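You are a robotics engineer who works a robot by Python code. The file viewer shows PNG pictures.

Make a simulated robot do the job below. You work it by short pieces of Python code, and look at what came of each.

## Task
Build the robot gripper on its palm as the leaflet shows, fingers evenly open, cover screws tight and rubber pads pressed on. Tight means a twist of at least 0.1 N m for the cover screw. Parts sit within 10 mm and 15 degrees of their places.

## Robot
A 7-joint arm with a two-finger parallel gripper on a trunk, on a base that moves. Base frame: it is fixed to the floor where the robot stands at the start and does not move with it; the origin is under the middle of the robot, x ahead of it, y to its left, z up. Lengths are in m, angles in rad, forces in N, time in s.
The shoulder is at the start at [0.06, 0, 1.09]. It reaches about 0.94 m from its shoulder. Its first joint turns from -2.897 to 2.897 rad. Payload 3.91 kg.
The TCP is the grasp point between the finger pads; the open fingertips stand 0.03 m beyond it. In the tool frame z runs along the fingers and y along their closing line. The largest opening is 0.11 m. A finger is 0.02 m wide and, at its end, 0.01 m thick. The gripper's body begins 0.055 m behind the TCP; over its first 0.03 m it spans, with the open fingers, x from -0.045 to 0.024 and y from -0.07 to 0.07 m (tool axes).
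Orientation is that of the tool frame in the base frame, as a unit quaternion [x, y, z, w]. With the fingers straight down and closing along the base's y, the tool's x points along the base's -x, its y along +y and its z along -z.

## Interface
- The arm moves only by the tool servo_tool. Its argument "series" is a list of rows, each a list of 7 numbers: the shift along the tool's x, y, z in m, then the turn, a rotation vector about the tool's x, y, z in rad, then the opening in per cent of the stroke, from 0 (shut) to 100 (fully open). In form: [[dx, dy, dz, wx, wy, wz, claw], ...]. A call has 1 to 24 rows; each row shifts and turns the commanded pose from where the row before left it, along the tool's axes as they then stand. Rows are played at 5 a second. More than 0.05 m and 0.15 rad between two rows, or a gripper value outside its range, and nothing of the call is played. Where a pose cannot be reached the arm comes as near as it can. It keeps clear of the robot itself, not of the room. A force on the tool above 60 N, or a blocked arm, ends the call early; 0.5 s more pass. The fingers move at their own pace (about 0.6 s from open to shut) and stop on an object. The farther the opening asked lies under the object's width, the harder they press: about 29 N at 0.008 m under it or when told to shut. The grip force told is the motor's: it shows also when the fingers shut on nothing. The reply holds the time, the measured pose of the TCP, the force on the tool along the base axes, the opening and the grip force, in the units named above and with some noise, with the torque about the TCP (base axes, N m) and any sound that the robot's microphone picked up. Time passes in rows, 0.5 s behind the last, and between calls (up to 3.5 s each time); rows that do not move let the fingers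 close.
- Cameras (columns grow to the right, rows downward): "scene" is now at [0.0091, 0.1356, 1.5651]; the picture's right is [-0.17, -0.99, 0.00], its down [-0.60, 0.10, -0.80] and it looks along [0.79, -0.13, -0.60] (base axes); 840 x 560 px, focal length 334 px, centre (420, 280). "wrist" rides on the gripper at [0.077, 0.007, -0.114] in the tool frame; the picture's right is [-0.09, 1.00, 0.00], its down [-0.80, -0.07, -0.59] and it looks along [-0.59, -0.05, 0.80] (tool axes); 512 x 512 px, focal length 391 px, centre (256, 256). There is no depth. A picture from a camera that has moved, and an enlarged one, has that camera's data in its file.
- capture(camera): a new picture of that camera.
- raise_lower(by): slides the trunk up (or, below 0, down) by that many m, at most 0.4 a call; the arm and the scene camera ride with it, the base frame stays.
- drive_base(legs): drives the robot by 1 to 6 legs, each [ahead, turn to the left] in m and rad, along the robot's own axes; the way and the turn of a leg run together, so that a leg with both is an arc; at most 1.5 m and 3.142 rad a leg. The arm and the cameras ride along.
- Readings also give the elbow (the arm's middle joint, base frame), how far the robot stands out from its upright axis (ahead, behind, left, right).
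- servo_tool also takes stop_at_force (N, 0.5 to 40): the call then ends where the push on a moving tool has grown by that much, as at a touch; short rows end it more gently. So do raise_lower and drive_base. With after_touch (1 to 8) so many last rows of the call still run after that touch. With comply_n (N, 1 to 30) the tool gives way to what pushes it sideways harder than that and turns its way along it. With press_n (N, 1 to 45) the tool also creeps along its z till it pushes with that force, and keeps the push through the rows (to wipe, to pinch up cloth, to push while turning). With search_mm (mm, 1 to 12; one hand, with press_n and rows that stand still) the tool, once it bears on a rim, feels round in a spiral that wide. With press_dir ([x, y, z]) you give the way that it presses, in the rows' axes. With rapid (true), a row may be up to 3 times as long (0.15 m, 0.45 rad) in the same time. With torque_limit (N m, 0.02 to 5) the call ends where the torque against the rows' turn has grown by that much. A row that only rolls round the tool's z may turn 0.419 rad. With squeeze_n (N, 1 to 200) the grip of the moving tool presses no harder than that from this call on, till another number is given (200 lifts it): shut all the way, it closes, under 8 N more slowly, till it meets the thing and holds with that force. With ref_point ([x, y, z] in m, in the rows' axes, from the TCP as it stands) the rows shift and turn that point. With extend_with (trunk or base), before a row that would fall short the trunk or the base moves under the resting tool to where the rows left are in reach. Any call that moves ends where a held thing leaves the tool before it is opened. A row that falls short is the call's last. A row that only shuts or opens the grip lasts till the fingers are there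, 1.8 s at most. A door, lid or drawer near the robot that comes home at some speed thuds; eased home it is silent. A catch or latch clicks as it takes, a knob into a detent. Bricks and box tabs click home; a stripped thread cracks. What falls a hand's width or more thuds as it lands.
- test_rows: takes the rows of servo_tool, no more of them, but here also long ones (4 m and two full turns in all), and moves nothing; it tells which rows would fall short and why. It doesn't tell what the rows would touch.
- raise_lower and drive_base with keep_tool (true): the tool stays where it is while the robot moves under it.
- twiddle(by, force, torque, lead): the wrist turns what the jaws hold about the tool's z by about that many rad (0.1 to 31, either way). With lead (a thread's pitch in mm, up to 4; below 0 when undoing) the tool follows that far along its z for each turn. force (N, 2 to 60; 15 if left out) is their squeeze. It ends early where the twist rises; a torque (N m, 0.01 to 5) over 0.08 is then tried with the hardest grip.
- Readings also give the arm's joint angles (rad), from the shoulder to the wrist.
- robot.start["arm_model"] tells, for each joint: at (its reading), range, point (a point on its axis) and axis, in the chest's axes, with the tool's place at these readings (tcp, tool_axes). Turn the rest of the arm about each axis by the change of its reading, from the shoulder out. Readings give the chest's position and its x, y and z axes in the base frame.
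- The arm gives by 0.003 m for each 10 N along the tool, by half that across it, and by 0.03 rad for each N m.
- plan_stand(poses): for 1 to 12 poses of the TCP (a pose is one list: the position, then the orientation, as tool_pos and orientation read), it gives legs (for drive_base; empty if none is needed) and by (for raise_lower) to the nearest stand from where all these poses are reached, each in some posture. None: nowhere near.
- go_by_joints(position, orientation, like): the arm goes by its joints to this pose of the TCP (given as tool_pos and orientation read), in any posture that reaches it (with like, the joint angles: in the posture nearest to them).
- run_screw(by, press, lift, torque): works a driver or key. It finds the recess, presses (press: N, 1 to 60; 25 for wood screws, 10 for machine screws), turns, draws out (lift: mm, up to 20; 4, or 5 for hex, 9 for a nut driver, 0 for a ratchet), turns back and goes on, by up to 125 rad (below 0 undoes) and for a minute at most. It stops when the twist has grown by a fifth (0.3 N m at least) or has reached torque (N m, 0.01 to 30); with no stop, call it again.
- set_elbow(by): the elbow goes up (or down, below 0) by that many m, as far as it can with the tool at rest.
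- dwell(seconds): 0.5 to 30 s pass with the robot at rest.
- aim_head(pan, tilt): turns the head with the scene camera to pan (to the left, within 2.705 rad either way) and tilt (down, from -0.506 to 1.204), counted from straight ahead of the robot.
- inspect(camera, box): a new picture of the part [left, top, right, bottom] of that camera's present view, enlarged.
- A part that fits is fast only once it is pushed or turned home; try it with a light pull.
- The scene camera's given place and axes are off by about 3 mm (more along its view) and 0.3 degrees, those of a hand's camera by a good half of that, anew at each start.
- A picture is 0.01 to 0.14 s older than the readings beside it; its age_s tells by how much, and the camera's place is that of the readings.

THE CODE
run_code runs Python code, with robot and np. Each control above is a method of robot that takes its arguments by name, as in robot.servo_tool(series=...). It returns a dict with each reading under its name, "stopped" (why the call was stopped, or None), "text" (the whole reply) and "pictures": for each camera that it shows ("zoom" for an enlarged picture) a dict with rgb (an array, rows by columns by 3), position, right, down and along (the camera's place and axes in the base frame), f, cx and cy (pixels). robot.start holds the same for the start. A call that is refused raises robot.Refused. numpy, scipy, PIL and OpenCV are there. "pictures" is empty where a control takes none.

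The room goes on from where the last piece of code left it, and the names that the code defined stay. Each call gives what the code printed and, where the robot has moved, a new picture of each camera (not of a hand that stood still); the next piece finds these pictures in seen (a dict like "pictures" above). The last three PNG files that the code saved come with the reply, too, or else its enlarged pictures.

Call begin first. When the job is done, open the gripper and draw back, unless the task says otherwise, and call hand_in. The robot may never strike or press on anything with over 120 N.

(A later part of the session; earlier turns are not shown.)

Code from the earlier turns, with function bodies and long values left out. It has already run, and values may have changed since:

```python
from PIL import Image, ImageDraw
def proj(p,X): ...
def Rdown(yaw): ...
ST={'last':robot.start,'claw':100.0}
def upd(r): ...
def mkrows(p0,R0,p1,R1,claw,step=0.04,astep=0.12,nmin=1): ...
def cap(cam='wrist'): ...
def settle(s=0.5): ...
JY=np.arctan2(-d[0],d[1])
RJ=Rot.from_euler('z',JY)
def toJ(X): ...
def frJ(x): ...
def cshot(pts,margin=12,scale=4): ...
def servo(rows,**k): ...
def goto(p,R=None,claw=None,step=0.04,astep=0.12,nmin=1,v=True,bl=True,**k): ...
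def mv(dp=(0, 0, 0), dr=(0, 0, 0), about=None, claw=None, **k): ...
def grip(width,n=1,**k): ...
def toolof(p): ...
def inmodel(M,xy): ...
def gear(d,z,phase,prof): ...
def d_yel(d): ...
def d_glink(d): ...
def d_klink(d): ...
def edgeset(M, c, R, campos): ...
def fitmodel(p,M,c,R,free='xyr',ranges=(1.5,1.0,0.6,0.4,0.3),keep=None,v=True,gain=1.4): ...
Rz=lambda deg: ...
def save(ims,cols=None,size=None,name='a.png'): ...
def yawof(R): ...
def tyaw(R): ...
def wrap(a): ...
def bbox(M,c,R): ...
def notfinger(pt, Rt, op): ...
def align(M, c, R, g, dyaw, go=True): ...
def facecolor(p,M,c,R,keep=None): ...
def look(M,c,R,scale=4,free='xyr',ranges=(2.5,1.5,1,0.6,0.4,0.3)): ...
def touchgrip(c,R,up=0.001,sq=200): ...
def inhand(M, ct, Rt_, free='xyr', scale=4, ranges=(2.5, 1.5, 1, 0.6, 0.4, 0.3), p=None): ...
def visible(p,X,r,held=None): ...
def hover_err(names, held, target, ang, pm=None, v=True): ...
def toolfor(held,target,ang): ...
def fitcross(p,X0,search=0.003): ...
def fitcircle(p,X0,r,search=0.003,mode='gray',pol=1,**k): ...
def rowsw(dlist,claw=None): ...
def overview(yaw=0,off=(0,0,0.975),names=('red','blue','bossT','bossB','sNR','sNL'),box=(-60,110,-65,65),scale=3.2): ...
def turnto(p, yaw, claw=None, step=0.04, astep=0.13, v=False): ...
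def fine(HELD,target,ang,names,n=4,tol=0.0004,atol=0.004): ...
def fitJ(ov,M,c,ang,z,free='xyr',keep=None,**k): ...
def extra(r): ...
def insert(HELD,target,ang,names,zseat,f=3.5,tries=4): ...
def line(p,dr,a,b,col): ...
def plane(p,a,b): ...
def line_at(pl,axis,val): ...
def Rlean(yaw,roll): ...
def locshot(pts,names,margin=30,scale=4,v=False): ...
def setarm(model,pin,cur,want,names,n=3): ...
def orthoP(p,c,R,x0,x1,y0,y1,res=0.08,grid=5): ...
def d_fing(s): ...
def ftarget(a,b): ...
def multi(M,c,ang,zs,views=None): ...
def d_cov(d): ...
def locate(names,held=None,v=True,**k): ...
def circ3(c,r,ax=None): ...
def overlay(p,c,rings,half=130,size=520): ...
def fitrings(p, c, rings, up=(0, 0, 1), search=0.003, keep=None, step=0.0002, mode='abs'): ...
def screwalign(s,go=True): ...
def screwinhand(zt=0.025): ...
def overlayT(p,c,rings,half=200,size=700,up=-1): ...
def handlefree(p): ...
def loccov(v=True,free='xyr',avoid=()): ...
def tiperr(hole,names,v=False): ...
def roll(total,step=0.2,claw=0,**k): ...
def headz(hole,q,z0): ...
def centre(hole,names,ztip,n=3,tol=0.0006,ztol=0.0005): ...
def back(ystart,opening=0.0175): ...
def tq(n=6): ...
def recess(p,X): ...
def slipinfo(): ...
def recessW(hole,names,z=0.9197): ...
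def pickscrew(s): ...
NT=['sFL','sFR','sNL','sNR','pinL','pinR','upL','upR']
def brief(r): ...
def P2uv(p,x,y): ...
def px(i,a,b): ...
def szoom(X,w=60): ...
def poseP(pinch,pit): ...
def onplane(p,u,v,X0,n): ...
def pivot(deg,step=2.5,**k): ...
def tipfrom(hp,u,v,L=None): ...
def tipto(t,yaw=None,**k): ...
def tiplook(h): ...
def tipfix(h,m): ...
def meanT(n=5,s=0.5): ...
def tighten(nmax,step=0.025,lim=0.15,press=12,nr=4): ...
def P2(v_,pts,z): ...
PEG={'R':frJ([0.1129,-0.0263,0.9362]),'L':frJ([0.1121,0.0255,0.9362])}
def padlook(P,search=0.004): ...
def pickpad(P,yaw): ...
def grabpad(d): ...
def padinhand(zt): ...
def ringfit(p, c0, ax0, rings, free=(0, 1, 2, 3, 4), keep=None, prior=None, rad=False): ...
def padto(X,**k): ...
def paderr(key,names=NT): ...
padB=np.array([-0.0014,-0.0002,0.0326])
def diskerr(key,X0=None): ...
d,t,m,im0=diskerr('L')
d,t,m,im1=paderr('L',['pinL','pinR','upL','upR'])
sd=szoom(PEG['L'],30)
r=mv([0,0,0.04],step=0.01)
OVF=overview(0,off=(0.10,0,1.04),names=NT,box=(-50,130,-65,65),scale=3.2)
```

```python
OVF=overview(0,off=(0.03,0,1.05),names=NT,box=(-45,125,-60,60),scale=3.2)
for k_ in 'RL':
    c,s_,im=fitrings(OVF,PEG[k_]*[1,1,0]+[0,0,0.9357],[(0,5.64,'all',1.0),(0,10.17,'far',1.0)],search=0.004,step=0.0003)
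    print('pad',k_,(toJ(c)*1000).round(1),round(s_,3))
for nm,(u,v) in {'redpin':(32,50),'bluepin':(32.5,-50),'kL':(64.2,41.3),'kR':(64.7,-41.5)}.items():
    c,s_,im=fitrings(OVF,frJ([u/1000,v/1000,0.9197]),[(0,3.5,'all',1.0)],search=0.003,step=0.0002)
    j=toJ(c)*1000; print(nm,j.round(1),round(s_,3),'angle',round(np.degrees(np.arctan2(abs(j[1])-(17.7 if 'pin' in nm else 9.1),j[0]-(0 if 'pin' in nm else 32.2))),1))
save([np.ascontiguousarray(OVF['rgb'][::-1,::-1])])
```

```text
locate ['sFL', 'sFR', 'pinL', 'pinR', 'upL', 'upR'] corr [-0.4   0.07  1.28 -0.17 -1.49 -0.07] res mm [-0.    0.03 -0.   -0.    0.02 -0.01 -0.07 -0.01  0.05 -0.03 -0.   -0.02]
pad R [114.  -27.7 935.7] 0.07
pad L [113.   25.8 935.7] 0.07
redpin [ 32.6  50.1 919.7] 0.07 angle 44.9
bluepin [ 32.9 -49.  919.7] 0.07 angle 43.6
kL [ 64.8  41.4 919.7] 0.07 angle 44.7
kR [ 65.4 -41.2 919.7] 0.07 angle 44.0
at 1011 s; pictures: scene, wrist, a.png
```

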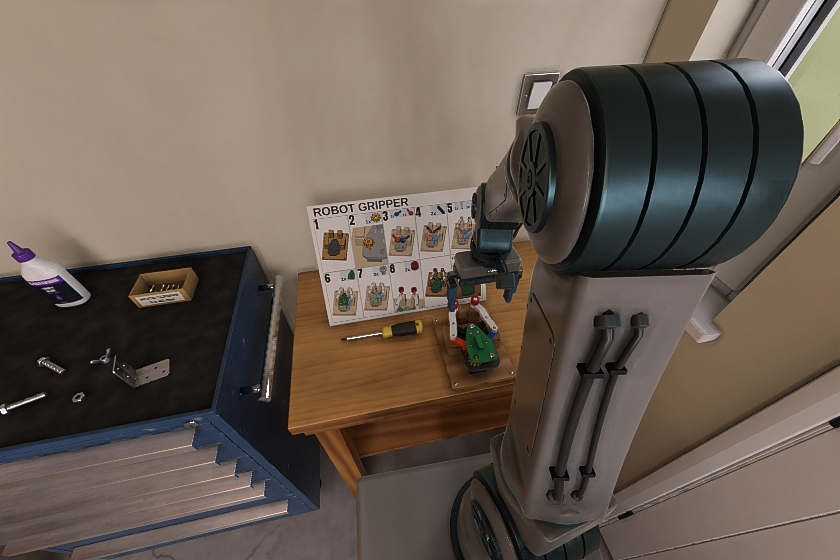

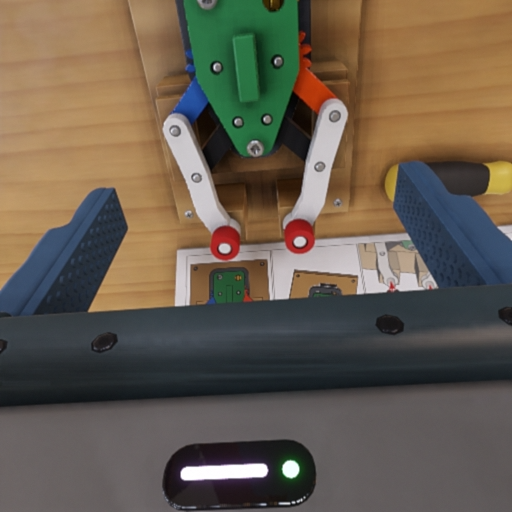

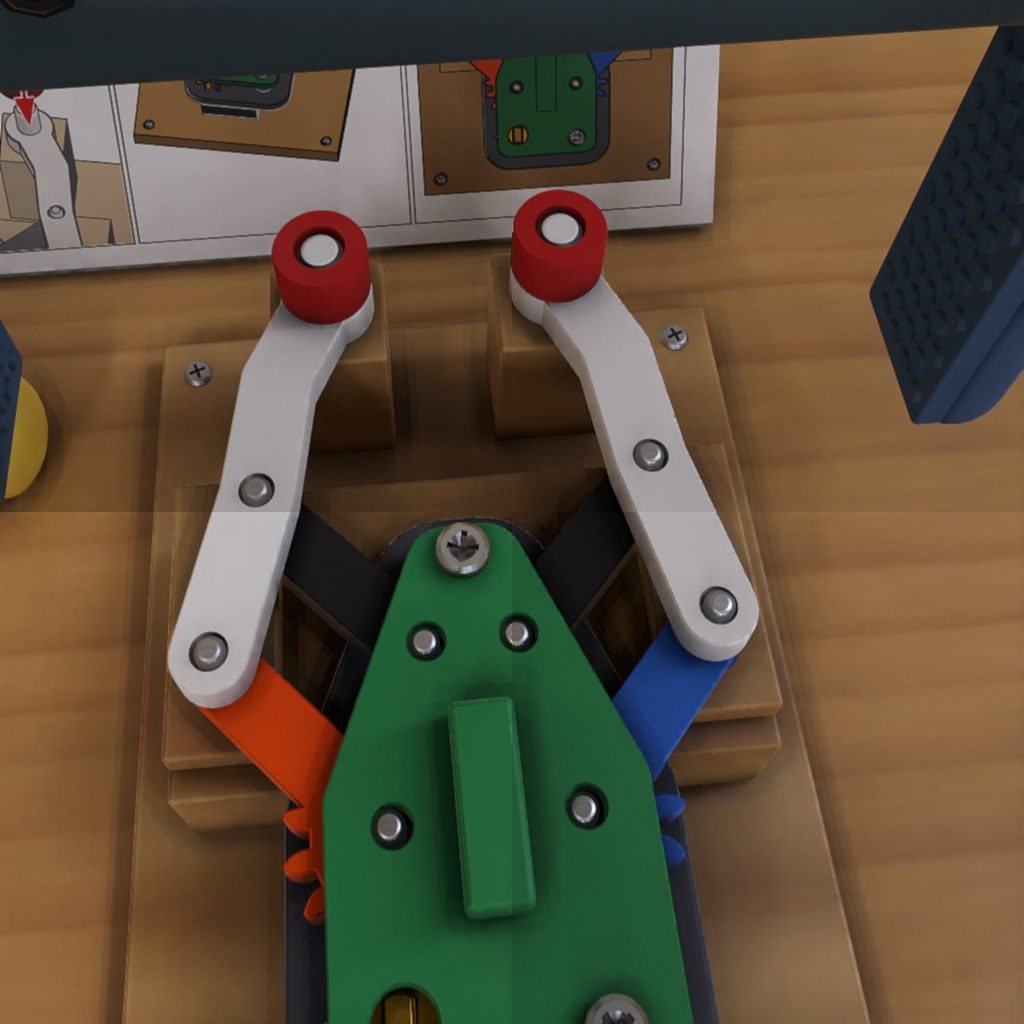

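```python
p,R=ST['cmd']
goto([p[0],p[1],1.12],claw=100)
rows=mkrows(*ST['cmd'],np.array([0.57,-0.40,1.14]),Rdown(JY+0.6),100)
print(robot.test_rows(series=rows)['text'])
r=goto([0.57,-0.40,1.14],Rdown(JY+0.6),claw=100); settle(2.0)
print(r['text'])
sd=szoom(frJ([0.05,0,0.92]),75)
sd2=szoom(frJ([0.0,0,0.91]),42)
s0=robot.start['pictures']['scene']['rgb']
save([sd['rgb'],sd2['rgb'],s0,cap('scene')['rgb']],cols=2)
```

```text
t 1011.6 pos [ 0.6054 -0.1751  1.1197] ypr [ 0.134 -0.     0.002] F [0.0, -0.6, -0.5] T [-0.01, 0.04, -0.02] open 0.1098 ff 0.0 
every row is in reach
t 1013.4 pos [ 0.5683 -0.3993  1.139 ] ypr [ 0.728 -0.001  0.002] F [0.8, 0.7, -0.9] T [-0.01, -0.01, 0.04] open 0.1098 ff 0.0 
time: 1013.4
tool_pos: [0.5683, -0.3993, 1.139]
orientation: [-0.356, 0.934, 0.001, 0.0]
wrist_force: [0.8, 0.7, -0.9]
wrist_torque: [-0.01, -0.01, 0.04]
opening: 0.1098
finger_force: 0.0
joint angles: [0.164, 0.138, -0.627, 1.908, 0.089, 1.126, -1.463]
elbow: [0.3189, -0.1808, 1.4608]
joints allow a turn about the tool's z of: [5.411, -1.571]
trunk travel left (down, up): [-0.534, 0.076]
robot x, y, heading: [0.1787, -0.1552, 0.087]
stands out: [0.422, 0.251, 0.258, 0.34]
chest position: [0.181, -0.1572, 1.089]
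chest axes: [[0.996, 0.0895, -0.0001], [-0.0895, 0.996, 0.0], [0.0001, 0.0, 1.0]]
head pan, tilt: [-0.168, 0.799]
at 1015 s; pictures: scene, wrist, a.png
```

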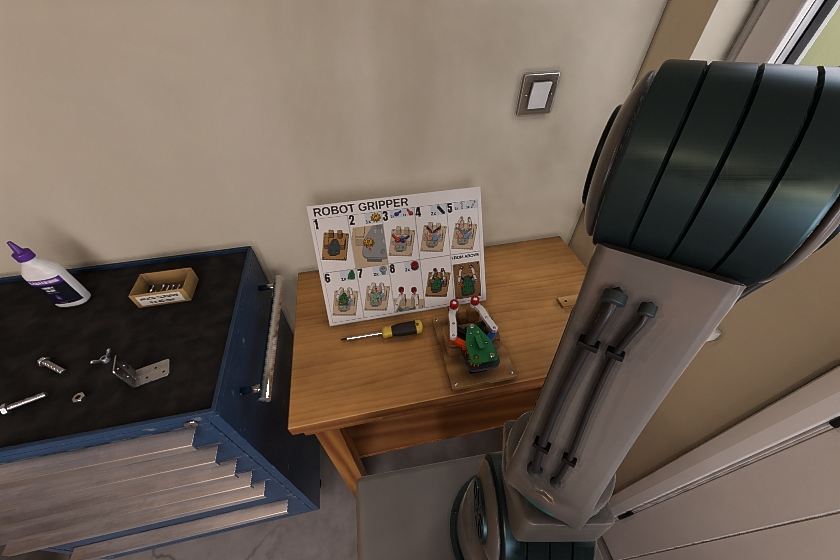

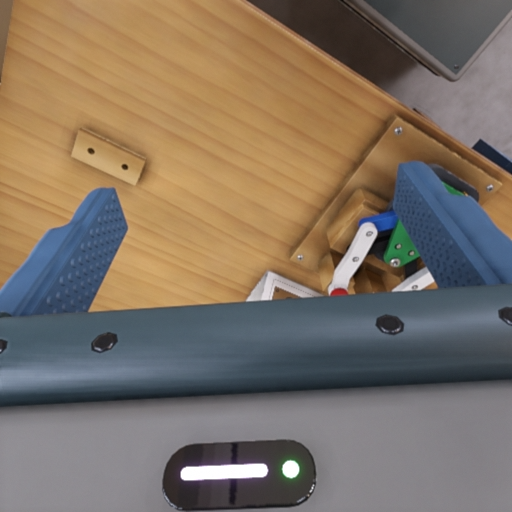

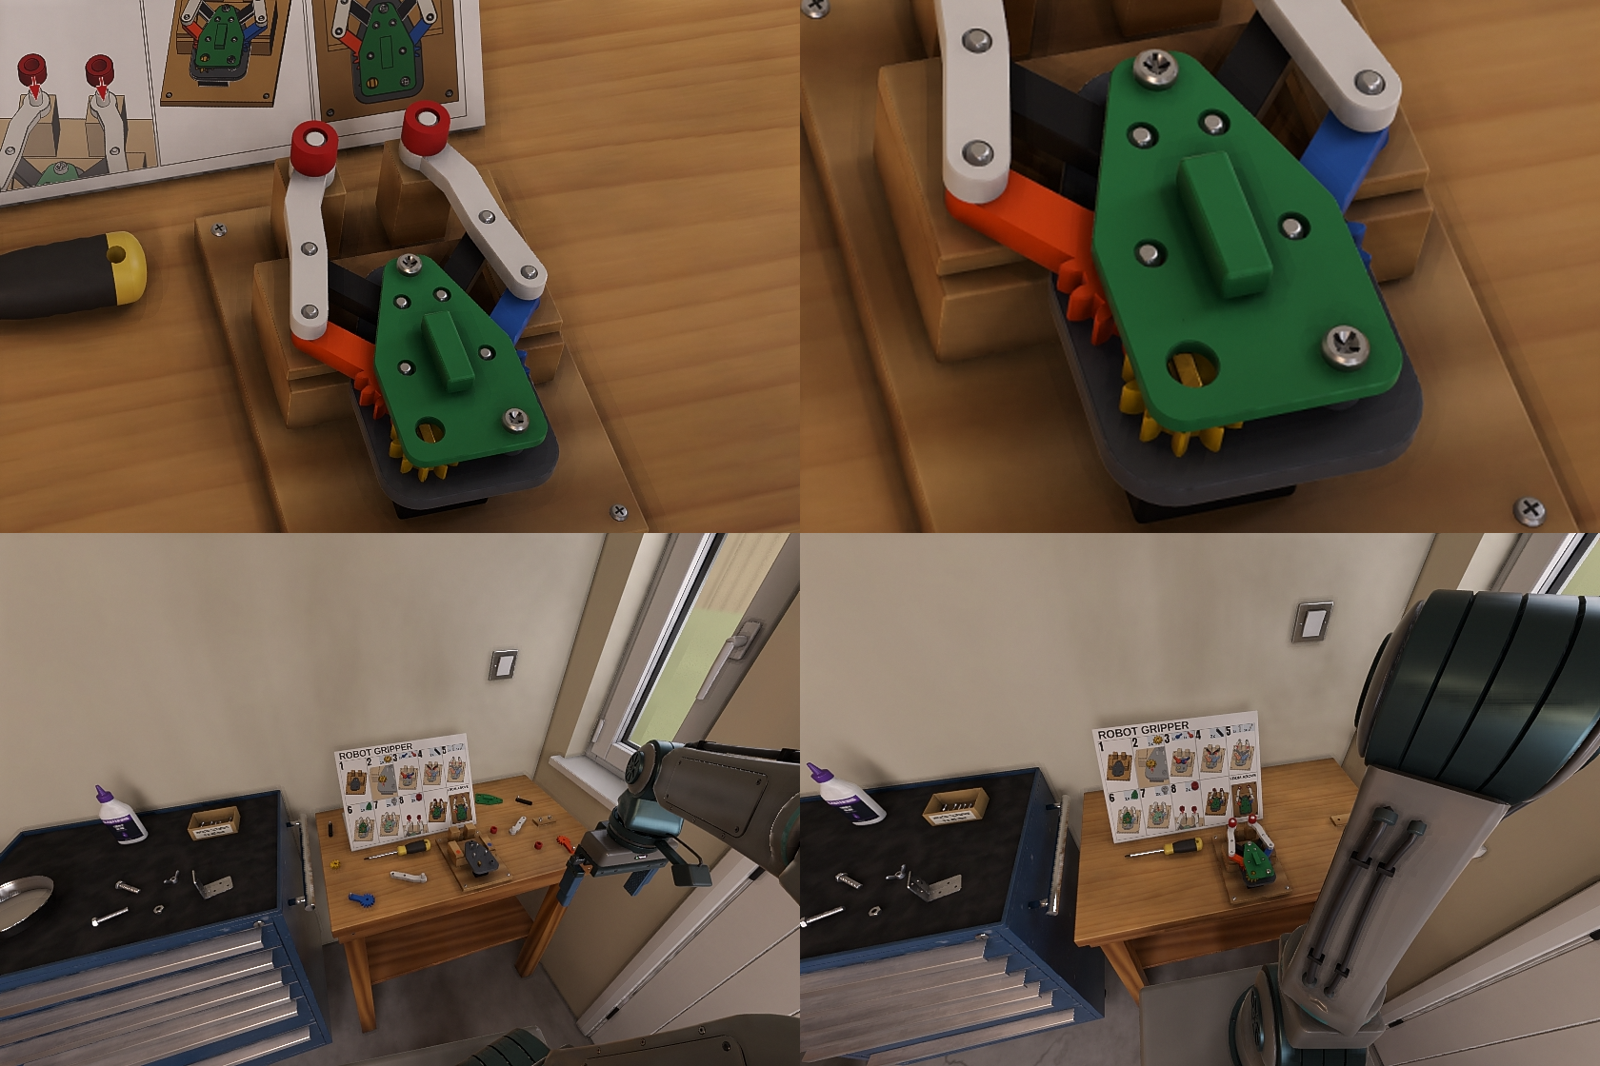

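Request:
hand_in()

```text
Handed in.
```

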